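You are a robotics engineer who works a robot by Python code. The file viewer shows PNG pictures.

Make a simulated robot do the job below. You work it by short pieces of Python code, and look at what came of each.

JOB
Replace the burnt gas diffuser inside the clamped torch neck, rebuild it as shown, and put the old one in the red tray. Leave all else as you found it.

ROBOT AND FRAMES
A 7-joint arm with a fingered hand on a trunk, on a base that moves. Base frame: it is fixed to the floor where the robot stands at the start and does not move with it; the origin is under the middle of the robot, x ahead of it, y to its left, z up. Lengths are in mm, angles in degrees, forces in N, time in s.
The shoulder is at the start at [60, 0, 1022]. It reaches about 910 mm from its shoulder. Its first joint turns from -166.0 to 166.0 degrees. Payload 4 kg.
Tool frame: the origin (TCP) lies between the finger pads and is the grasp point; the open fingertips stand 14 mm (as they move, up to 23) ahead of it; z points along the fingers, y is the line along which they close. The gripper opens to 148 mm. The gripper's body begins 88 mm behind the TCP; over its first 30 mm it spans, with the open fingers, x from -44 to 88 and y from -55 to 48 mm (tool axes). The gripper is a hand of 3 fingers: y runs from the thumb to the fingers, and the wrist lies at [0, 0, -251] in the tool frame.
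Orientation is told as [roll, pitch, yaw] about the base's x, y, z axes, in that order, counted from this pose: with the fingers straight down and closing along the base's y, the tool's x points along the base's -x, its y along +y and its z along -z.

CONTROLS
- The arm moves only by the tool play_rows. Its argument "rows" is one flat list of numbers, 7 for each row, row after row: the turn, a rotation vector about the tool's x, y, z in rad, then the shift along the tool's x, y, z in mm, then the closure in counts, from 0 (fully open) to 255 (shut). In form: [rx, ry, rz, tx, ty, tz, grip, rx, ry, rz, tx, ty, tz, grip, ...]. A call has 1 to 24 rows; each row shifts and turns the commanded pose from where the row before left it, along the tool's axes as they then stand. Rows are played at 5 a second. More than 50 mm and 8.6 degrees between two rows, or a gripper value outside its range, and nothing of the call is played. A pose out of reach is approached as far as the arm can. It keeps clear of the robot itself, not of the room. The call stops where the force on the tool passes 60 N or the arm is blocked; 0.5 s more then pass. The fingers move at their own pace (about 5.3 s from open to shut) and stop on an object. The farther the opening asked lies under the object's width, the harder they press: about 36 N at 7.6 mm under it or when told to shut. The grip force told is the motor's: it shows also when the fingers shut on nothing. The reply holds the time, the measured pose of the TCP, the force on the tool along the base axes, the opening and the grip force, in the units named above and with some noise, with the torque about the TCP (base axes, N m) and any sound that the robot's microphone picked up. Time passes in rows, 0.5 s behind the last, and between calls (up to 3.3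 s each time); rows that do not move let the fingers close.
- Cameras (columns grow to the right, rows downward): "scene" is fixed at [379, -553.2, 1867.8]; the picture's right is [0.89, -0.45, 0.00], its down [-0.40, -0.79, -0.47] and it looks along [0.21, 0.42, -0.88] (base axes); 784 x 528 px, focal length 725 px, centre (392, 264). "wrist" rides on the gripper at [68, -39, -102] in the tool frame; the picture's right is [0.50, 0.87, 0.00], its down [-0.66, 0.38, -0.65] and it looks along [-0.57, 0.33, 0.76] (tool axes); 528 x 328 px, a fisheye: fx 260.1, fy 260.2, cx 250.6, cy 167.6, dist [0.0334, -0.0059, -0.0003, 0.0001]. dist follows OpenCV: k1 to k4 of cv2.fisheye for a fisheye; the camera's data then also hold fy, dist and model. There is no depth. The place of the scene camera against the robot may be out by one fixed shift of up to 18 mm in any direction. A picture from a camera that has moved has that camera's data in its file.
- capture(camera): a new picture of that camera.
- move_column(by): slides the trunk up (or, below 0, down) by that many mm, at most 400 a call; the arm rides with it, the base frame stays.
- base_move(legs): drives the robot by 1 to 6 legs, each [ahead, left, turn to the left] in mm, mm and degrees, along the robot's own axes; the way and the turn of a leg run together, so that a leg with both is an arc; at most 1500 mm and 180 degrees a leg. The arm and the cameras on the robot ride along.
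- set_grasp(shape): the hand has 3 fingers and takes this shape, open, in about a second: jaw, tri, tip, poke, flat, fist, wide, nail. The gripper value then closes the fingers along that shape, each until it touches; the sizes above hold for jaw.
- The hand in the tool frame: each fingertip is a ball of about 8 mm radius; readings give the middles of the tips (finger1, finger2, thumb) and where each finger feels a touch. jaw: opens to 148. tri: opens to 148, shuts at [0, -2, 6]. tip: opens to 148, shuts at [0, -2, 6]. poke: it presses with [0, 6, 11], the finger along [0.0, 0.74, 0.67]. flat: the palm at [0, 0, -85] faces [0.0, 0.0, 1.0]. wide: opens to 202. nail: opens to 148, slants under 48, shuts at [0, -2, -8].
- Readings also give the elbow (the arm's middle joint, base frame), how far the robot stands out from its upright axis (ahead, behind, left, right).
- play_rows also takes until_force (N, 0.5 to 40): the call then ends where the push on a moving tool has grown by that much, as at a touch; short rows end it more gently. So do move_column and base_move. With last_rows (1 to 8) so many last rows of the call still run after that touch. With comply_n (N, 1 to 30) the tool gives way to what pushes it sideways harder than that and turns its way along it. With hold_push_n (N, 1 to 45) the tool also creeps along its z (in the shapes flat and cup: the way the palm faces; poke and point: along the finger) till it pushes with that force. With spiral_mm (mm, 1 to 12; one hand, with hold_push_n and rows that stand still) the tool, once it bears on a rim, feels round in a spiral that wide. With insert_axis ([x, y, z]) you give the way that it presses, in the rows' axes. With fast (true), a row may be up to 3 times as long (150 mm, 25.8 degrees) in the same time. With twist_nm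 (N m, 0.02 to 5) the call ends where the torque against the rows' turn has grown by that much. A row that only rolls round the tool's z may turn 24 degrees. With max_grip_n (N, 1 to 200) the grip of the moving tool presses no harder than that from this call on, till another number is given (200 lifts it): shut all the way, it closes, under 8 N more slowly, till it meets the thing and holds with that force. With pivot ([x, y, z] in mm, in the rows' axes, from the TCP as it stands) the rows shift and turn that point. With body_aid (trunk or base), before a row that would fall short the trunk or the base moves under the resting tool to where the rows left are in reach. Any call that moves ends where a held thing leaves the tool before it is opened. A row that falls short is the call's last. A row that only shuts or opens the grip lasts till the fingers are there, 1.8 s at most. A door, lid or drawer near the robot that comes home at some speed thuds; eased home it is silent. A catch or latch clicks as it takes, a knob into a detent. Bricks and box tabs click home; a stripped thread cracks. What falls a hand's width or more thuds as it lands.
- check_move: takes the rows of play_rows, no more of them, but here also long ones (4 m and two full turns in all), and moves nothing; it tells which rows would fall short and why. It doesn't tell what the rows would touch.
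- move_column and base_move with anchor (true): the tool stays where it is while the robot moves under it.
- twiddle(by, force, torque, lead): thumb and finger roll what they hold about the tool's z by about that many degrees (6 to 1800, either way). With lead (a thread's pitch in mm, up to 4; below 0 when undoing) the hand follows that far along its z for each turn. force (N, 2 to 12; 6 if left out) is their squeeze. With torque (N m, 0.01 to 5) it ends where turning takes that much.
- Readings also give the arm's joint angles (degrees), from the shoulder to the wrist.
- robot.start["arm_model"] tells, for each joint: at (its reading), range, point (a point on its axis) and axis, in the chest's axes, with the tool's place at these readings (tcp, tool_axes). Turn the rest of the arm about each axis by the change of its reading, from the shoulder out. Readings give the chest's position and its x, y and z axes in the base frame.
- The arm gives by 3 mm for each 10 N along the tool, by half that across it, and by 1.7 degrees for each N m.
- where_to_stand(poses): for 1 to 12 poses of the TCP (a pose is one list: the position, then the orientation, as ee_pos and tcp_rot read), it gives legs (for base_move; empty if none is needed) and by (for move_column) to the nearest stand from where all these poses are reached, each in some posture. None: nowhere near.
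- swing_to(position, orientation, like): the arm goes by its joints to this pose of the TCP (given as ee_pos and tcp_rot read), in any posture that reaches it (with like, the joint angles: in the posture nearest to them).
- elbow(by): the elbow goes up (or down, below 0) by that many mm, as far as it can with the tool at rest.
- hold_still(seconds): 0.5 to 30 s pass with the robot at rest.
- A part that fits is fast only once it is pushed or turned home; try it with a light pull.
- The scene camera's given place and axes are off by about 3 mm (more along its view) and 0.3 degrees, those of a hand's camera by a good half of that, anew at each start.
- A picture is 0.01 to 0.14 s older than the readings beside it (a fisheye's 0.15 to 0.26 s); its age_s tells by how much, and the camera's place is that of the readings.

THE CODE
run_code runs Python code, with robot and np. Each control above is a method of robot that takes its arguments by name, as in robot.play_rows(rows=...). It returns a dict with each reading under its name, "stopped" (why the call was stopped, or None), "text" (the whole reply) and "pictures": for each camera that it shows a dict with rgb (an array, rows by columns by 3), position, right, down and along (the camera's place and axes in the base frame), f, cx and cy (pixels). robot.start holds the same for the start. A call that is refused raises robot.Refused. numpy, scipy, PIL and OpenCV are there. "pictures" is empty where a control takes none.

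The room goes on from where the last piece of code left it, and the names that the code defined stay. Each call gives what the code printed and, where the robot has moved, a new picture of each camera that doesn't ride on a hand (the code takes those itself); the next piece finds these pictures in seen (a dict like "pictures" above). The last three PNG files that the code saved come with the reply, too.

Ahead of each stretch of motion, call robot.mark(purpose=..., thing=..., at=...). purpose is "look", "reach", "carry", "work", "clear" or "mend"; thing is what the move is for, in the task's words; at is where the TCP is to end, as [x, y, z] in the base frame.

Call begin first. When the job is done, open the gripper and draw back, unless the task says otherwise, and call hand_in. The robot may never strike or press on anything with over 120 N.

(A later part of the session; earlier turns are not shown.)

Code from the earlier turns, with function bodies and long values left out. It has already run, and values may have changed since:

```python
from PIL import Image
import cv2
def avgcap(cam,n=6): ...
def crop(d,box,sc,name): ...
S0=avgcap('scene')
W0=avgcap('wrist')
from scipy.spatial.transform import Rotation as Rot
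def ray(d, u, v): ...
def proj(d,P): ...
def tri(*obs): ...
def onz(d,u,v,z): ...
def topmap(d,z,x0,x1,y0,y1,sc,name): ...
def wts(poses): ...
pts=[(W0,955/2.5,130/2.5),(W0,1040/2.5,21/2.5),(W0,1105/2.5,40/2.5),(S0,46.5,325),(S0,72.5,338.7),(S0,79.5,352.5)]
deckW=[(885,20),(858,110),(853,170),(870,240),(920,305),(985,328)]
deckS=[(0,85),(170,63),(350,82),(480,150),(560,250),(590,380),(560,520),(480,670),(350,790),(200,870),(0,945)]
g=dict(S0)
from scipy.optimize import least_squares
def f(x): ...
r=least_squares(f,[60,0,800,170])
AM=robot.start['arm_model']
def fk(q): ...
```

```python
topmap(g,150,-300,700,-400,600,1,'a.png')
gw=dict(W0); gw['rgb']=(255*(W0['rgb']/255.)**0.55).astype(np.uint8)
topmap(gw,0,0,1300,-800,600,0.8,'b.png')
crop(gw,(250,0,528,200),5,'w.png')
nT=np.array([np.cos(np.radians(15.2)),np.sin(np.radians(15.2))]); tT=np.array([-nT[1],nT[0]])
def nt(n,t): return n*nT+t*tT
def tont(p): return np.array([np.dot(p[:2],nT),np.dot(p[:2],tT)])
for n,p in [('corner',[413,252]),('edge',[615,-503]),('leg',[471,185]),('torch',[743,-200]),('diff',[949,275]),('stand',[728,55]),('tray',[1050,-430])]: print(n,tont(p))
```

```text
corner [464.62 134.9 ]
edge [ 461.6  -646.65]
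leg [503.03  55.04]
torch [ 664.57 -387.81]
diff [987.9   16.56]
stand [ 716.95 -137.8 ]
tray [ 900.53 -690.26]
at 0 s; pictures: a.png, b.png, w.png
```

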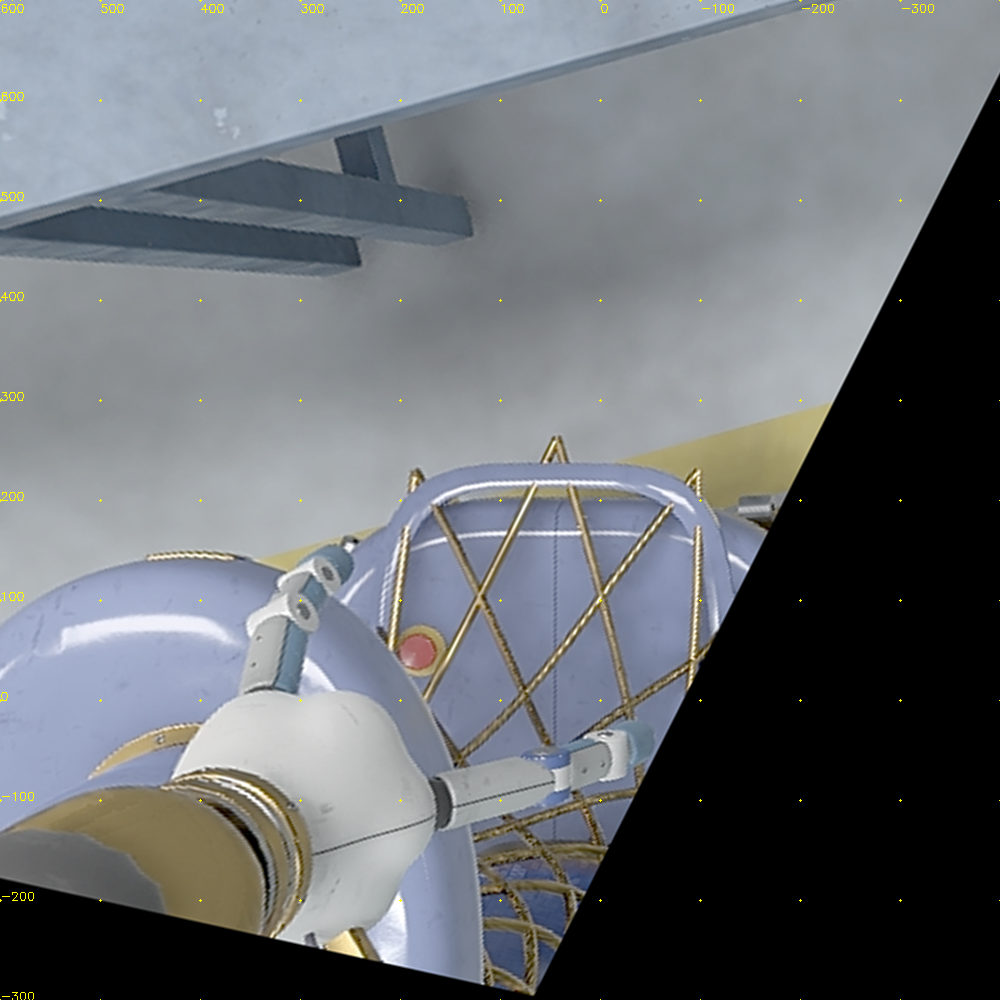

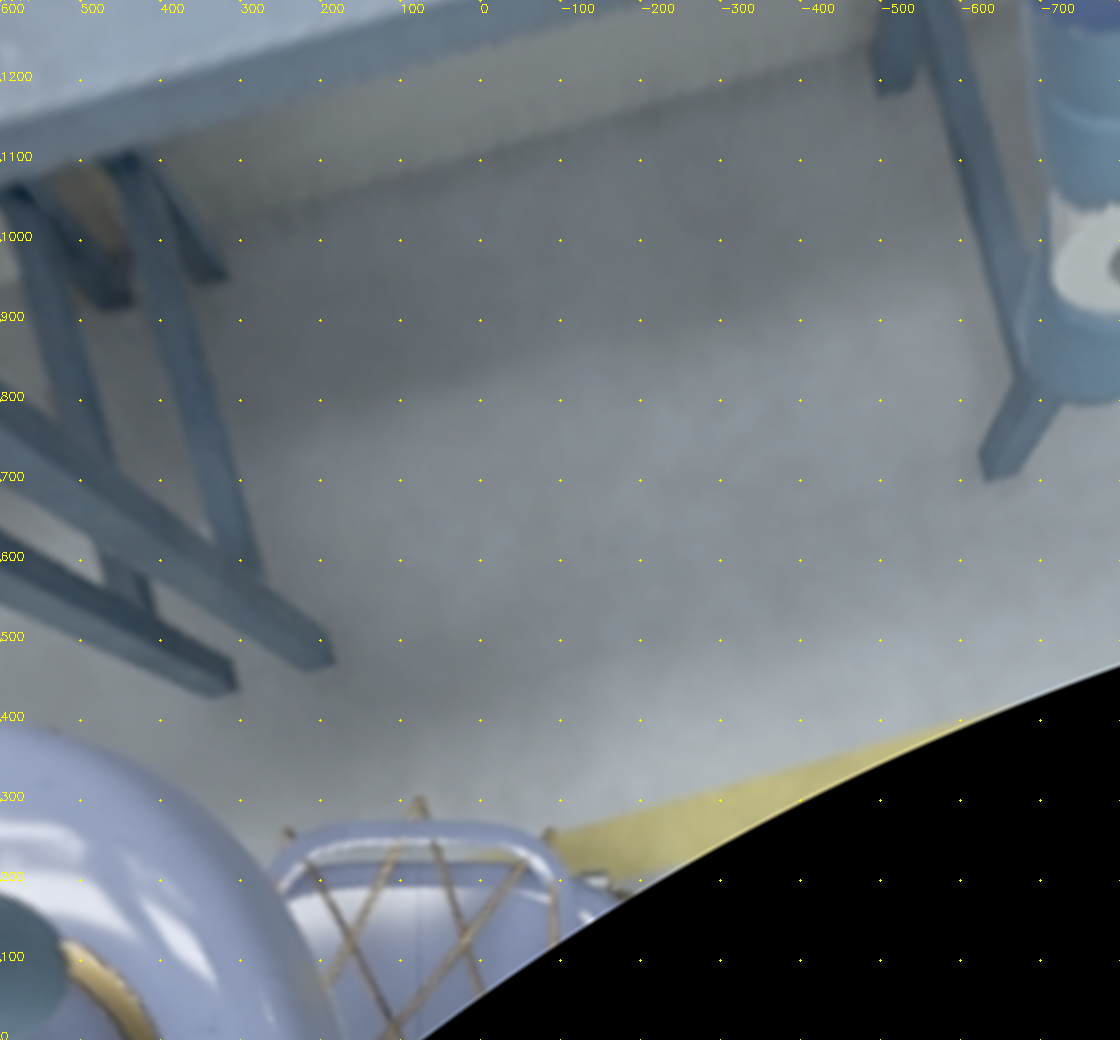

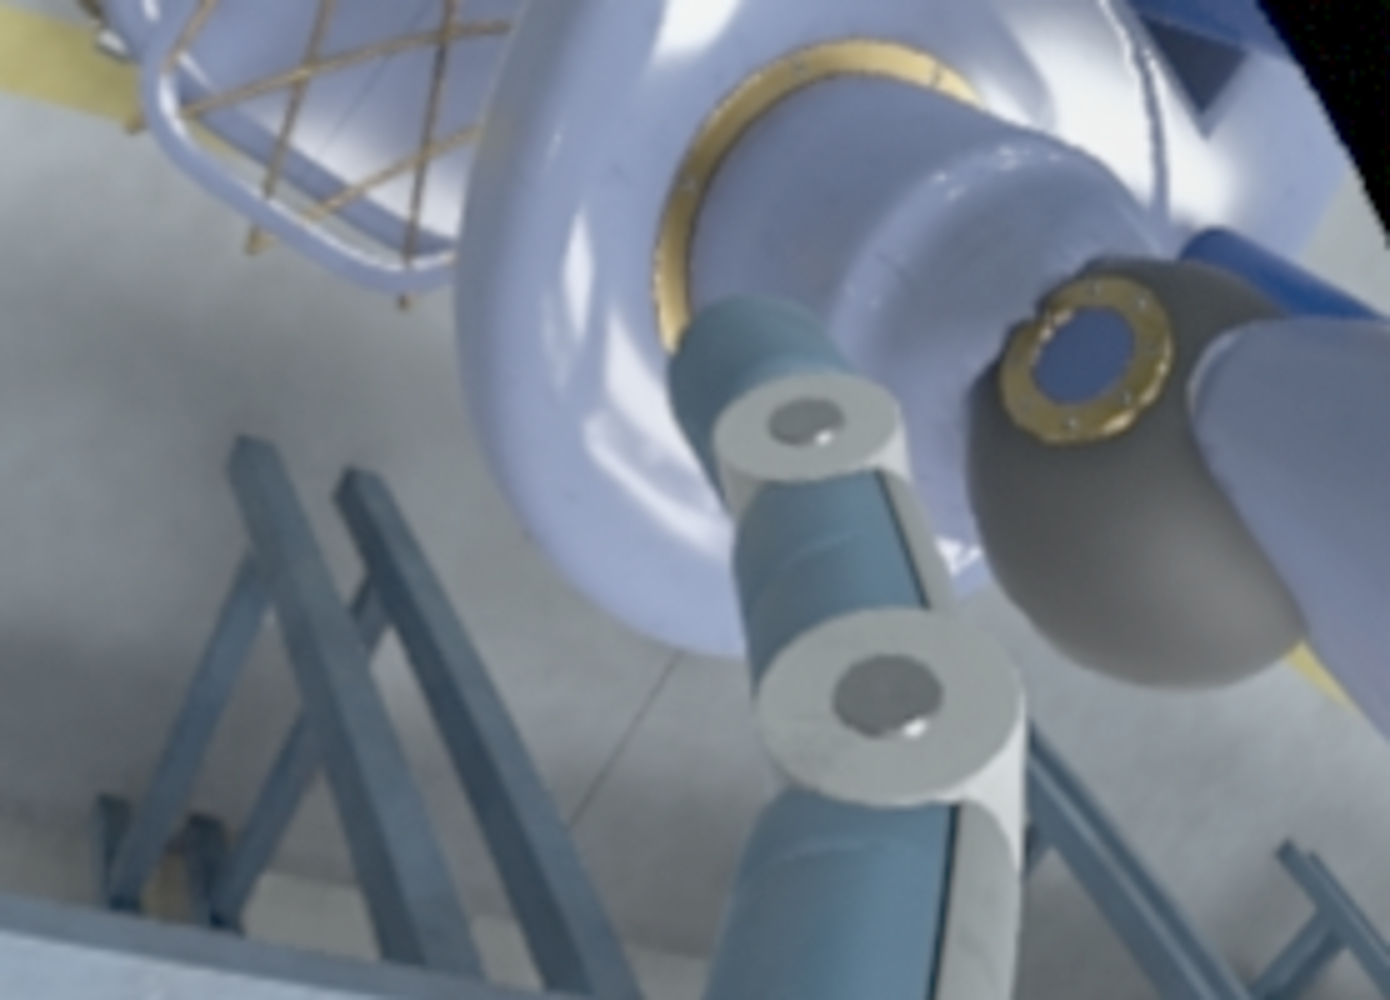

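```python
L=[robot.capture(camera='wrist') for i in range(8)]
print(L[0].keys())
print(np.array([l['pictures']['wrist']['position'] for l in L]))
print(np.array([l['pictures']['wrist']['along'] for l in L])*100)
R0=np.diag([-1.,1,-1])
def Rm(rpy): return Rot.from_euler('xyz',rpy,degrees=True).as_matrix()@R0
LOG=[]
def keep(r,show=True):
    global last
    last=r; LOG.append({k:v for k,v in r.items() if k!='pictures'})
    if show: print(r['text'])
    return r
robot.mark(purpose='reach',thing='nozzle of the torch neck',at=[530,-425,1285])
keep(robot.move_column(by=125),False)
th=np.radians(15.2); d=nt(200,-290)
c,s_=np.cos(th/2),np.sin(th/2)
al=np.array([[c,s_],[-s_,c]])@d/(np.sin(th/2)/(th/2))
print(d,al)
keep(robot.base_move(legs=[[float(al[0]),float(al[1]),15.2]]))
W1=avgcap('wrist'); crop(W1,(0,0,528,328),2.5,'w.png')
```

```text
dict_keys(['stopped', 'text', 'taken', 'pictures'])
[[ 133.5 -299.5 1262.7]
 [ 133.5 -299.5 1262.7]
 [ 133.5 -299.5 1262.7]
 [ 133.5 -299.5 1262.7]
 [ 133.5 -299.5 1262.7]
 [ 133.5 -299.5 1262.7]
 [ 133.5 -299.5 1262.7]
 [ 133.5 -299.5 1262.7]]
[[ 56.47  32.71 -75.77]
 [ 56.47  32.71 -75.77]
 [ 56.47  32.71 -75.77]
 [ 56.47  32.71 -75.77]
 [ 56.47  32.71 -75.77]
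 [ 56.47  32.71 -75.77]
 [ 56.47  32.71 -75.77]
 [ 56.47  32.71 -75.77]]
[ 269.04 -227.42] [ 237.29 -261.77]
t: 4.6
ee_pos: [531.7, -425.3, 1284.2]
tcp_rot: [0.0, 0.1, 15.4]
force: [0.2, -0.5, -0.2]
wrist_torque: [-0.02, 0.01, 0.03]
opening: 147.5
grasp_force: 0.0
shape: jaw
fingertips: [[70.5, 40.2, 6.4], [-71.5, 40.5, 5.8], [0.2, -81.9, 6.0]]
joint angles: [-0.4, -17.4, -46.4, 97.7, -12.5, 94.4, -135.7]
elbow: [258.2, -254.9, 1472.5]
trunk travel left (down, up): [-581.0, 9.0]
robot x, y, heading: [269.4, -228.0, 15.4]
stands out: [284.0, 350.0, 337.0, 353.0]
chest position: [268.6, -225.2, 1146.5]
chest axes: [[0.9645, 0.2642, -0.0003], [-0.2642, 0.9645, 0.0004], [0.0004, -0.0003, 1.0]]
at 5 s; pictures: scene, w.png
```

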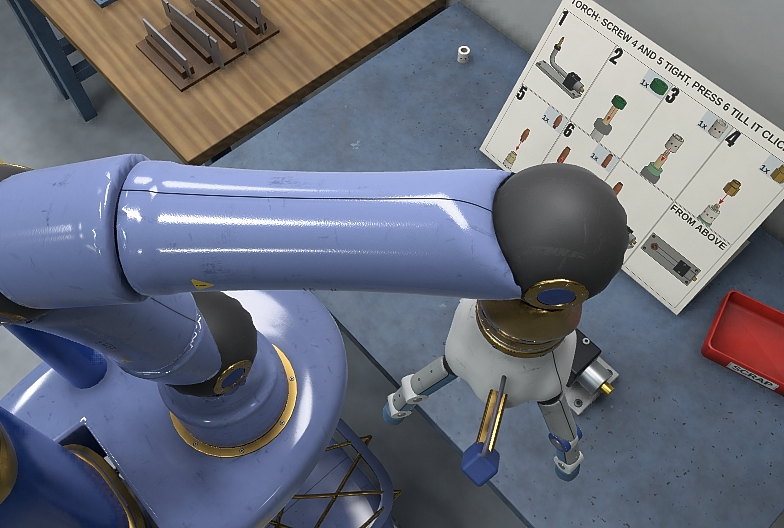

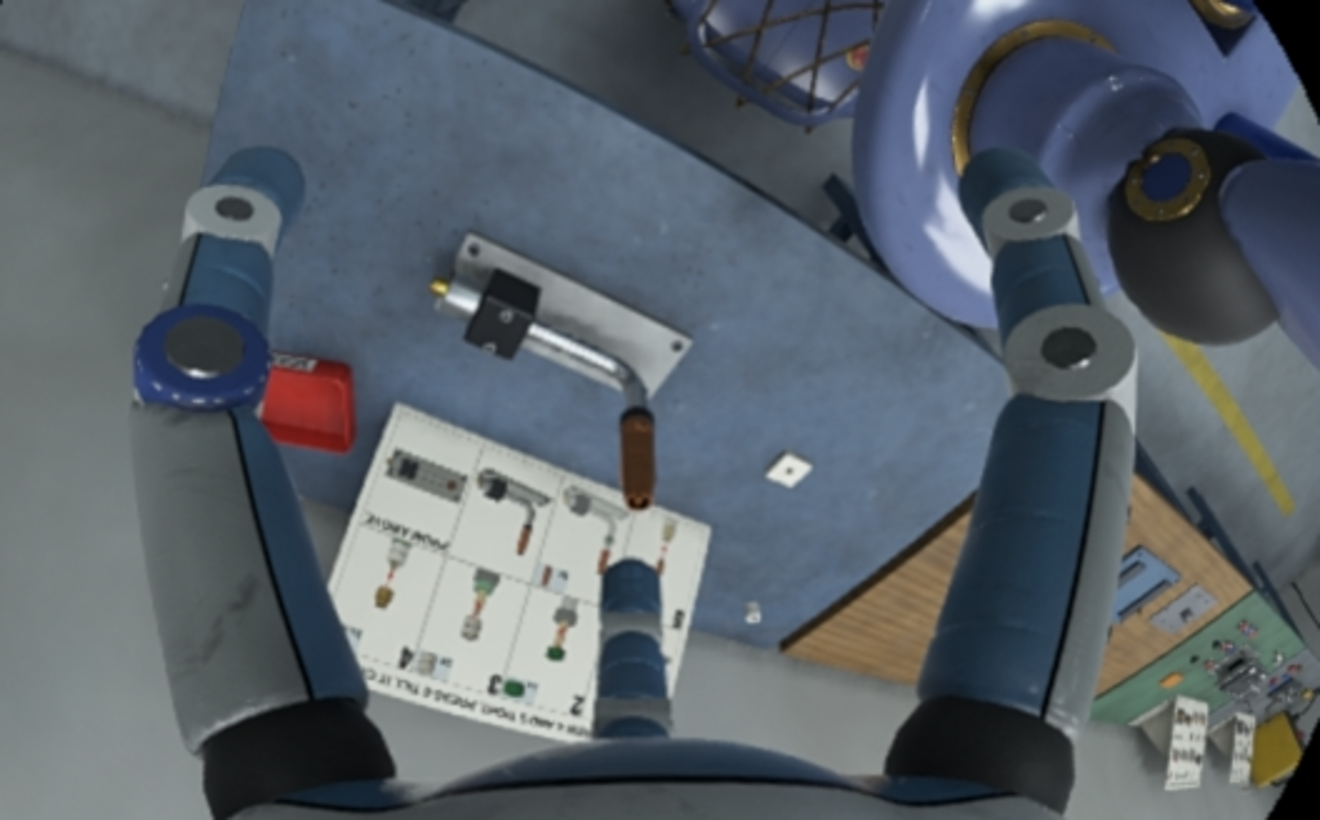

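```python
print(tri((S0,518,236),(W0,156.9,294.3),(W1,639/2.5,501/2.5)),tri((S0,507.6,272),(W1,637/2.5,417/2.5)))
cmdP=np.array(last['ee_pos'],float); cmdR=Rm([0,0,15.35]); cmdG=0
def rows_for(poses,P=None,R=None):
    P=cmdP if P is None else P; R=cmdR if R is None else R; rows=[]
    for p,r,g in poses:
        rv=Rot.from_matrix(R.T@r).as_rotvec(); t=R.T@(np.array(p)-P)
        rows+=[*map(float,rv),*map(float,t),float(g)]; P=np.array(p,float);R=r
    return rows
def path(pts,R1=None,g1=None,step=35,n=None,blend=40,gspan=(0,1),rspan=(0,1)):
    """smooth path from the commanded pose through pts (corners rounded), eased at both ends"""
    R1=cmdR if R1 is None else R1; g1=cmdG if g1 is None else g1
    P=[cmdP]+[np.array(p,float) for p in pts]; Q=[P[0]]
    for i in range(1,len(P)-1):
        a,b=P[i-1]-P[i],P[i+1]-P[i]; la,lb=np.linalg.norm(a),np.linalg.norm(b); k=min(blend,la/2,lb/2)
        A=P[i]+a/la*k;B=P[i]+b/lb*k
        Q+=[(1-u)**2*A+2*u*(1-u)*P[i]+u*u*B for u in np.linspace(0,1,9)]
    Q.append(P[-1]);Q=np.array(Q); s=np.r_[0,np.cumsum(np.linalg.norm(np.diff(Q,axis=0),axis=1))]
    rv=Rot.from_matrix(cmdR.T@R1).as_rotvec(); ang=np.degrees(np.linalg.norm(rv))
    if n is None: n=int(np.ceil(max(s[-1]/step,ang/8.0)))+2
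    w=np.minimum(1,np.minimum(np.arange(1,n+1),np.arange(n,0,-1))/3.); u=np.cumsum(w)/w.sum()
    out=[]
    for x in u:
        p=np.array([np.interp(x*s[-1],s,Q[:,k]) for k in range(3)]) if s[-1]>0 else Q[-1]
        xr=np.clip((x-rspan[0])/(rspan[1]-rspan[0]),0,1); xg=np.clip((x-gspan[0])/(gspan[1]-gspan[0]),0,1)
        out.append((p,cmdR@Rot.from_rotvec(rv*xr).as_matrix(),round(cmdG+(g1-cmdG)*xg)))
    return out
def brief(r):
    t=r['text'].split('\n'); skip=('elbow','trunk','robot x','stands','chest','shape')
    print(' | '.join(x for x in t if not x.startswith(skip)))
def play(poses,show=True,**kw):
    global cmdP,cmdR,cmdG
    for i in range(0,len(poses),24):
        ch=poses[i:i+24]; r=keep(robot.play_rows(rows=rows_for(ch),**kw),False)
        cmdP,cmdR,cmdG=np.array(ch[-1][0],float),ch[-1][1],ch[-1][2]
        if r['stopped']: print('STOPPED',r['stopped']); break
    if show: brief(r); print('  cmd',cmdP,'meas-cmd',np.array(r['ee_pos'])-cmdP)
    return r
robot.mark(purpose='reach',thing='nozzle of the torch neck',at=[743,-200,1005])
keep(robot.set_grasp(shape='tip'),False)
ps=path([[700,-245,1140]],Rm([0,0,-40]),60)
print(robot.check_move(rows=rows_for(ps+[(np.array([743,-200,1085.]),Rm([0,0,-90]),60),(np.array([743,-200,970.]),Rm([0,0,-90]),60)]))['text'])
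r=play(ps)
W2=avgcap('wrist'); crop(W2,(0,0,528,328),2.5,'w.png'); print(W2['position'],r['pictures'].keys())
```

```text
(array([ 742.05, -199.39, 1045.56]), [3.59, 1.66, 4.43]) (array([ 757.4 , -183.75,  911.68]), [0.79, 0.79])
every row is in reach
fingertips at the last pose, as now bent (base frame): [[783.0, -128.0, 965.0], [783.0, -270.0, 965.0], [660.0, -199.0, 965.0]]
t: 8.2 | ee_pos: [699.1, -244.0, 1140.0] | tcp_rot: [0.1, 0.0, -40.0] | force: [0.4, -0.2, 0.3] | wrist_torque: [0.0, 0.04, 0.01] | opening: 108.2 | grasp_force: 0.1 | fingertips: [[54.9, 31.7, 5.6], [-55.7, 32.1, 5.6], [-0.4, -63.6, 5.8]] | joint angles: [-3.8, 4.7, -25.8, 107.9, 2.2, 67.8, -57.4] | joints allow a turn about the tool's z of: [230.0, -110.0]
  cmd [ 700. -245. 1140.] meas-cmd [-0.9  1.   0. ]
[ 622.1 -230.3 1243.6] dict_keys([])
at 8 s; pictures: scene, w.png
```

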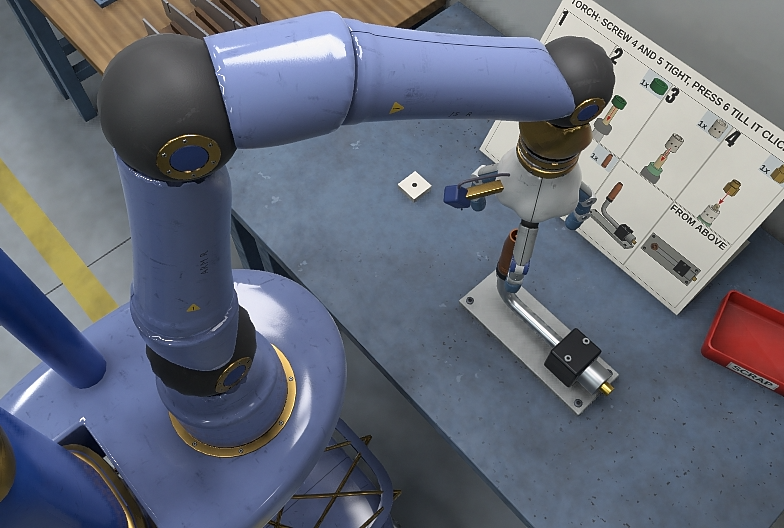

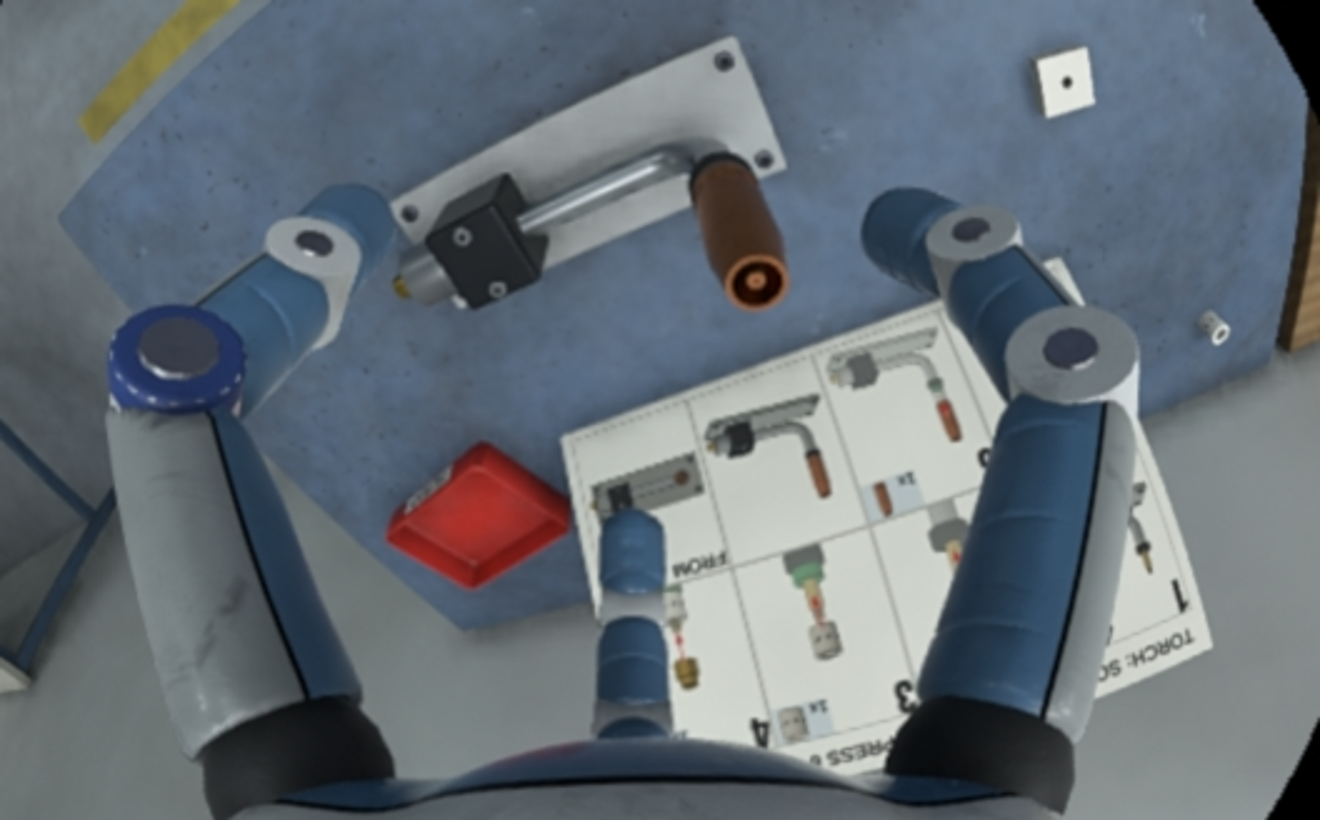

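```python
Pn,e=tri((S0,518,236),(W0,156.9,294.3),(W1,639/2.5,501/2.5),(W2,756/2.5,282/2.5));print(Pn,e)
r=play(path([[Pn[0],Pn[1],1078]],Rm([0,0,-90]),125))
W3=avgcap('wrist'); crop(W3,(0,0,528,328),2.5,'w.png'); print(W3['position'])
```

```text
[ 739.27 -201.6  1047.14] [5.74, 1.32, 3.2, 3.91]
t: 10.5 | ee_pos: [738.6, -200.7, 1078.7] | tcp_rot: [-0.1, 0.0, -90.1] | force: [-1.0, -0.1, 0.0] | wrist_torque: [0.03, 0.03, 0.02] | opening: 74.4 | grasp_force: 0.1 | fingertips: [[39.0, 22.7, 6.0], [-38.6, 22.5, 6.5], [-0.4, -45.7, 6.1]] | joint angles: [-9.3, 15.6, -27.3, 106.8, 8.2, 59.6, -5.8] | joints allow a turn about the tool's z of: [230.0, -170.0]
  cmd [ 739.27 -201.6  1078.  ] meas-cmd [-0.67  0.9   0.7 ]
[ 700.4 -131.6 1181.7]
at 10 s; pictures: scene, w.png
```

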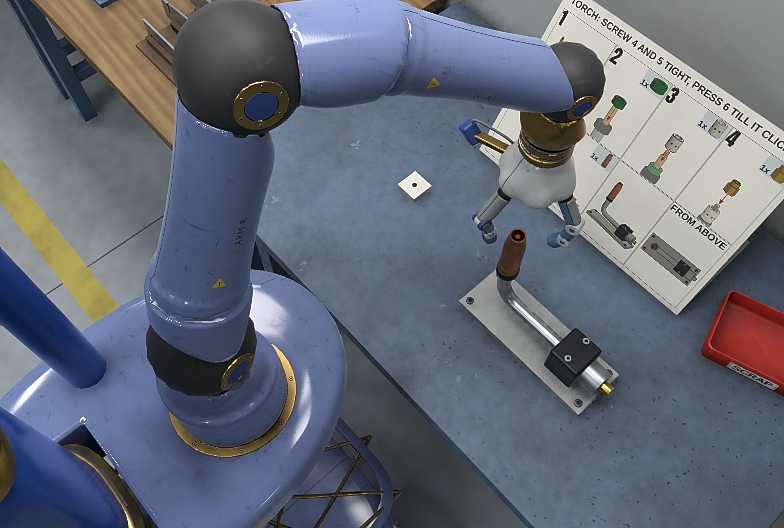

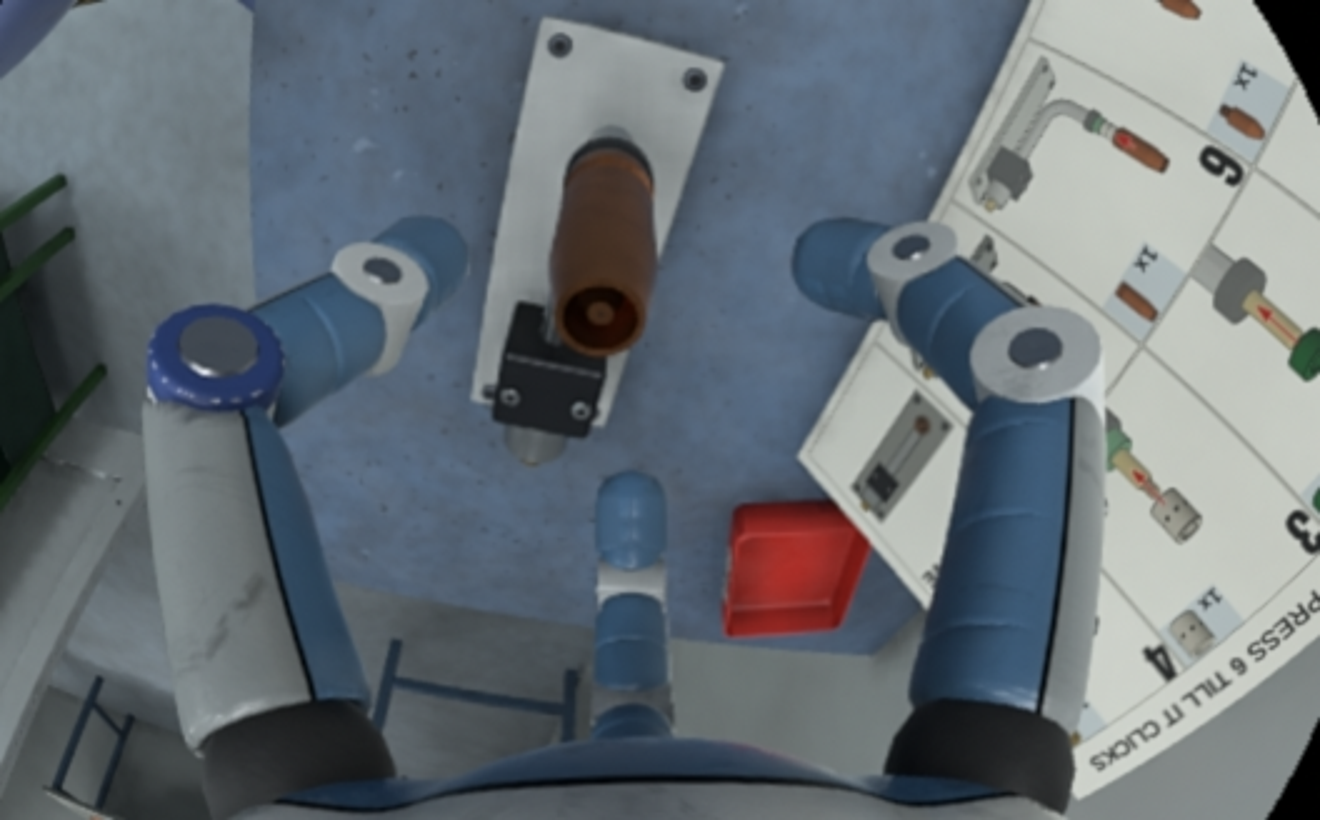

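```python
L=[robot.capture(camera='wrist') for i in range(4)]
print(np.array([l['pictures']['wrist']['position'] for l in L]),L[0]['taken'])
for W,rr in [(W0,robot.start),(W1,LOG[1]),(W2,LOG[3]),(W3,LOG[4])]:
    R=Rm(rr['tcp_rot']); print(R.T@(W['position']-rr['ee_pos']),(R.T@W['right'])*100,(R.T@W['along'])*100)
def gridcrop(d,box,sc,st=10,gam=0.8,pts=None,curves=None):
    a=(255*(d['rgb']/255.)**gam).astype(np.uint8)
    im=np.array(Image.fromarray(a).crop(box).resize((int((box[2]-box[0])*sc),int((box[3]-box[1])*sc)),Image.BICUBIC))
    for x in range(int(np.ceil(box[0]/st)*st),box[2],st):
        cv2.putText(im,str(x),(int((x-box[0])*sc)-10,12),0,0.4,(255,255,0),1)
        for y in range(int(np.ceil(box[1]/st)*st),box[3],st):
            cv2.circle(im,(int((x-box[0])*sc),int((y-box[1])*sc)),1,(0,255,255),-1)
            cv2.putText(im,str(y),(0,int((y-box[1])*sc)+4),0,0.4,(255,255,0),1)
    if pts is not None:
        for u,v in pts: cv2.circle(im,(int((u-box[0])*sc),int((v-box[1])*sc)),2,(255,0,255),-1)
    if curves is not None:
        for c in curves: cv2.polylines(im,[np.round((c-box[:2])*sc-0.5).astype(np.int32)],False,(0,255,0),1,cv2.LINE_AA)
    return im
def sv(name,*ims):
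    h=max(i.shape[0] for i in ims); Image.fromarray(np.hstack([np.pad(i,((0,h-i.shape[0]),(0,4),(0,0))) for i in ims])).save(name)
sv('a.png',gridcrop(W3,(180,0,300,190),6),gridcrop(W2,(260,0,340,140),8))
sv('b.png',gridcrop(W1,(160,80,340,260),6))
sv('w.png',gridcrop(W2,(150,60,230,130),8),gridcrop(W2,(400,10,510,150),6))
```

```text
[[ 700.4 -131.6 1181.7]
 [ 700.4 -131.6 1181.7]
 [ 700.4 -131.6 1181.7]
 [ 700.4 -131.6 1181.7]] 
[  68.57  -38.86 -102.83] [49.96 86.63 -0.17] [-56.53  32.74  75.71]
[  67.37  -38.33 -102.48] [49.85 86.69  0.12] [-56.79  32.56  75.59]
[  67.79  -38.82 -103.67] [50.04 86.58  0.07] [-56.77  32.76  75.53]
[  69.03  -38.5  -102.93] [49.78 86.73  0.09] [-56.73  32.48  75.67]
at 10 s; pictures: a.png, b.png, w.png
```

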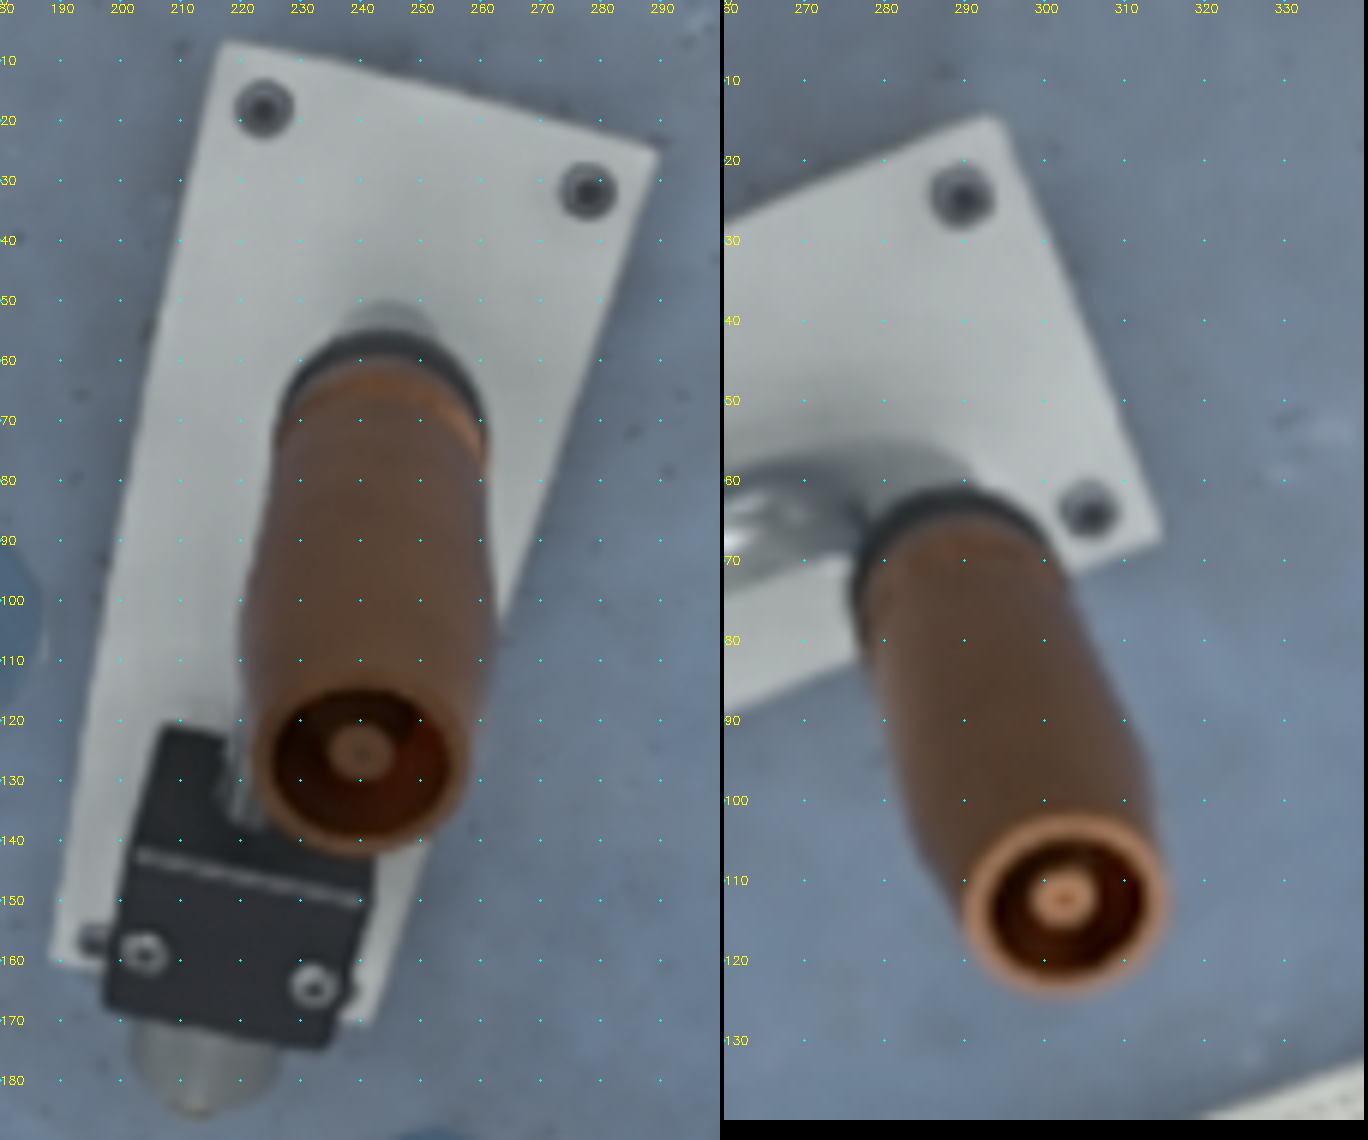

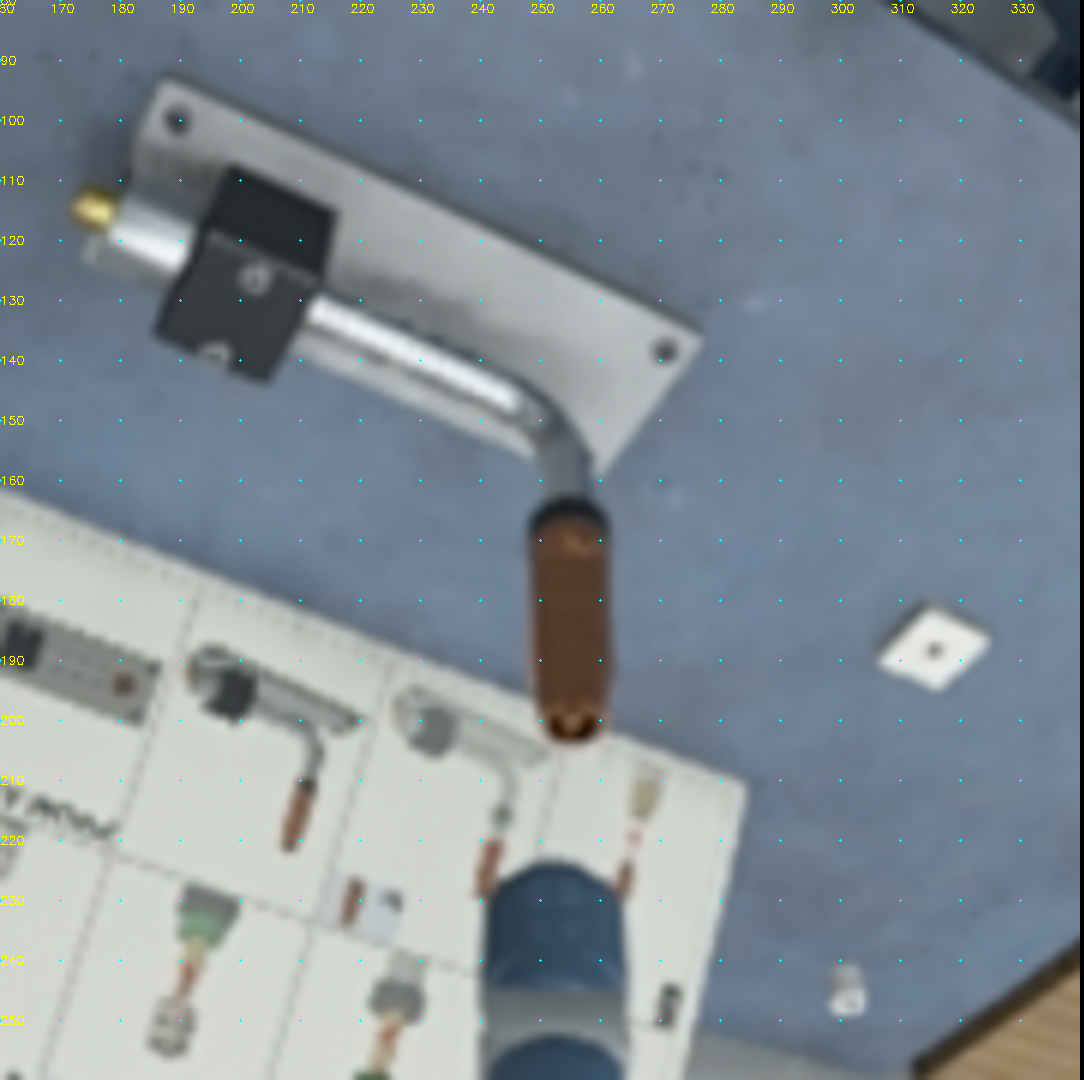

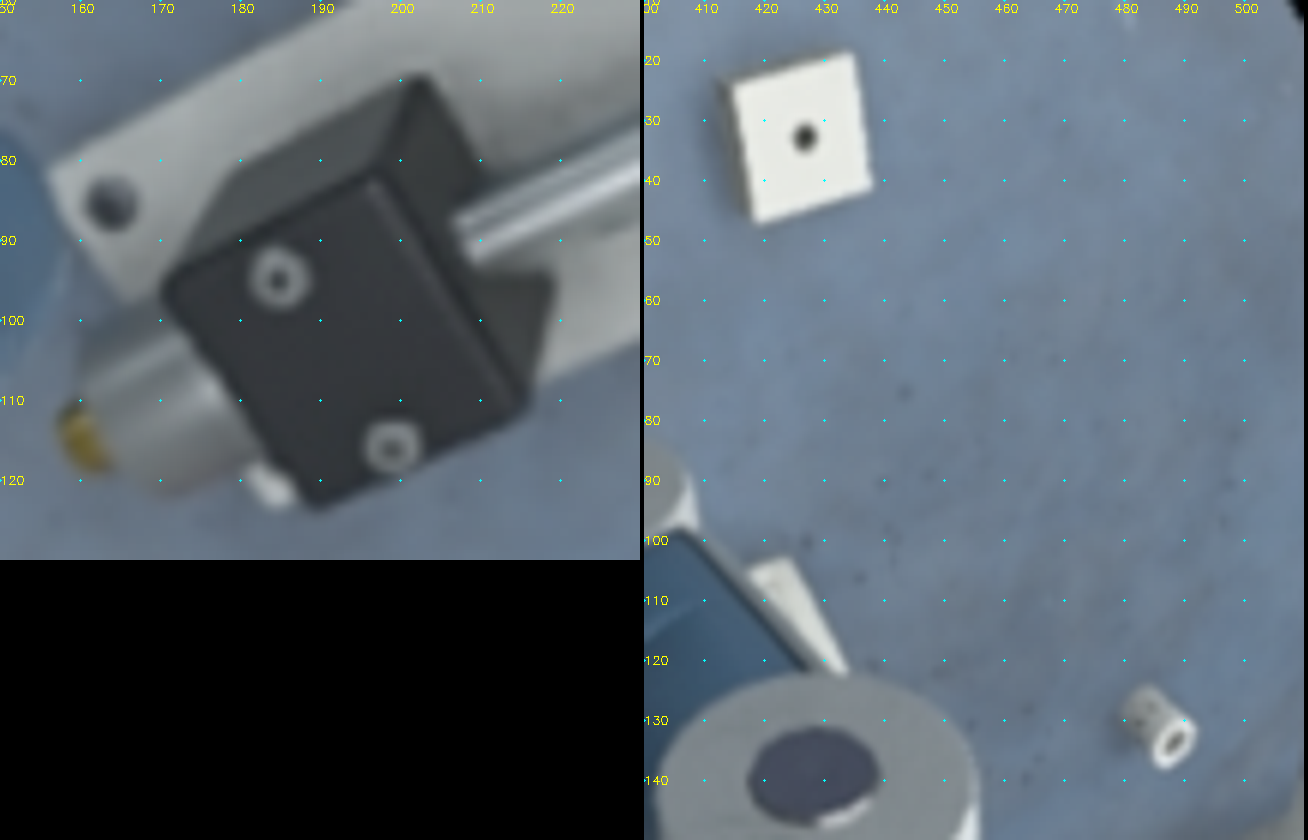

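```python
a_=np.arccos(0.7565)
Mr=np.array([0.5,np.sqrt(.75),0]);Ma=np.array([-np.sin(a_)*np.sqrt(.75),np.sin(a_)*.5,np.cos(a_)]);MR=np.stack([Mr,np.cross(Ma,Mr),Ma],1); MP=np.array([68.0,-39.26,-102.45])
def camR(W):
    U,_,V=np.linalg.svd(np.stack([W['right'],W['down'],W['along']],1)); return U@V
def toolpose(W):
    R=camR(W)@MR.T; return W['position']-R@MP,R
def rpy(R): return Rot.from_matrix(R@R0.T).as_euler('xyz',degrees=True)
for W in [W0,W1,W2,W3]:
    p,R=toolpose(W); print(p,rpy(R))
sv('a.png',gridcrop(S0,(450,220,630,420),6))
sv('b.png',gridcrop(S0,(390,160,440,210),8),gridcrop(S0,(445,35,495,160),8),gridcrop(W0,(120,200,250,310),6))
```

```text
[ 201.28 -260.23 1160.11] [-0.04  0.09  0.07]
[ 532.31 -424.35 1284.3 ] [-0.03  0.02 15.3 ]
[ 699.73 -243.87 1141.37] [  0.12  -0.11 -39.97]
[ 739.09 -199.78 1079.16] [ -0.15  -0.01 -90.25]
at 10 s; pictures: a.png, b.png
```

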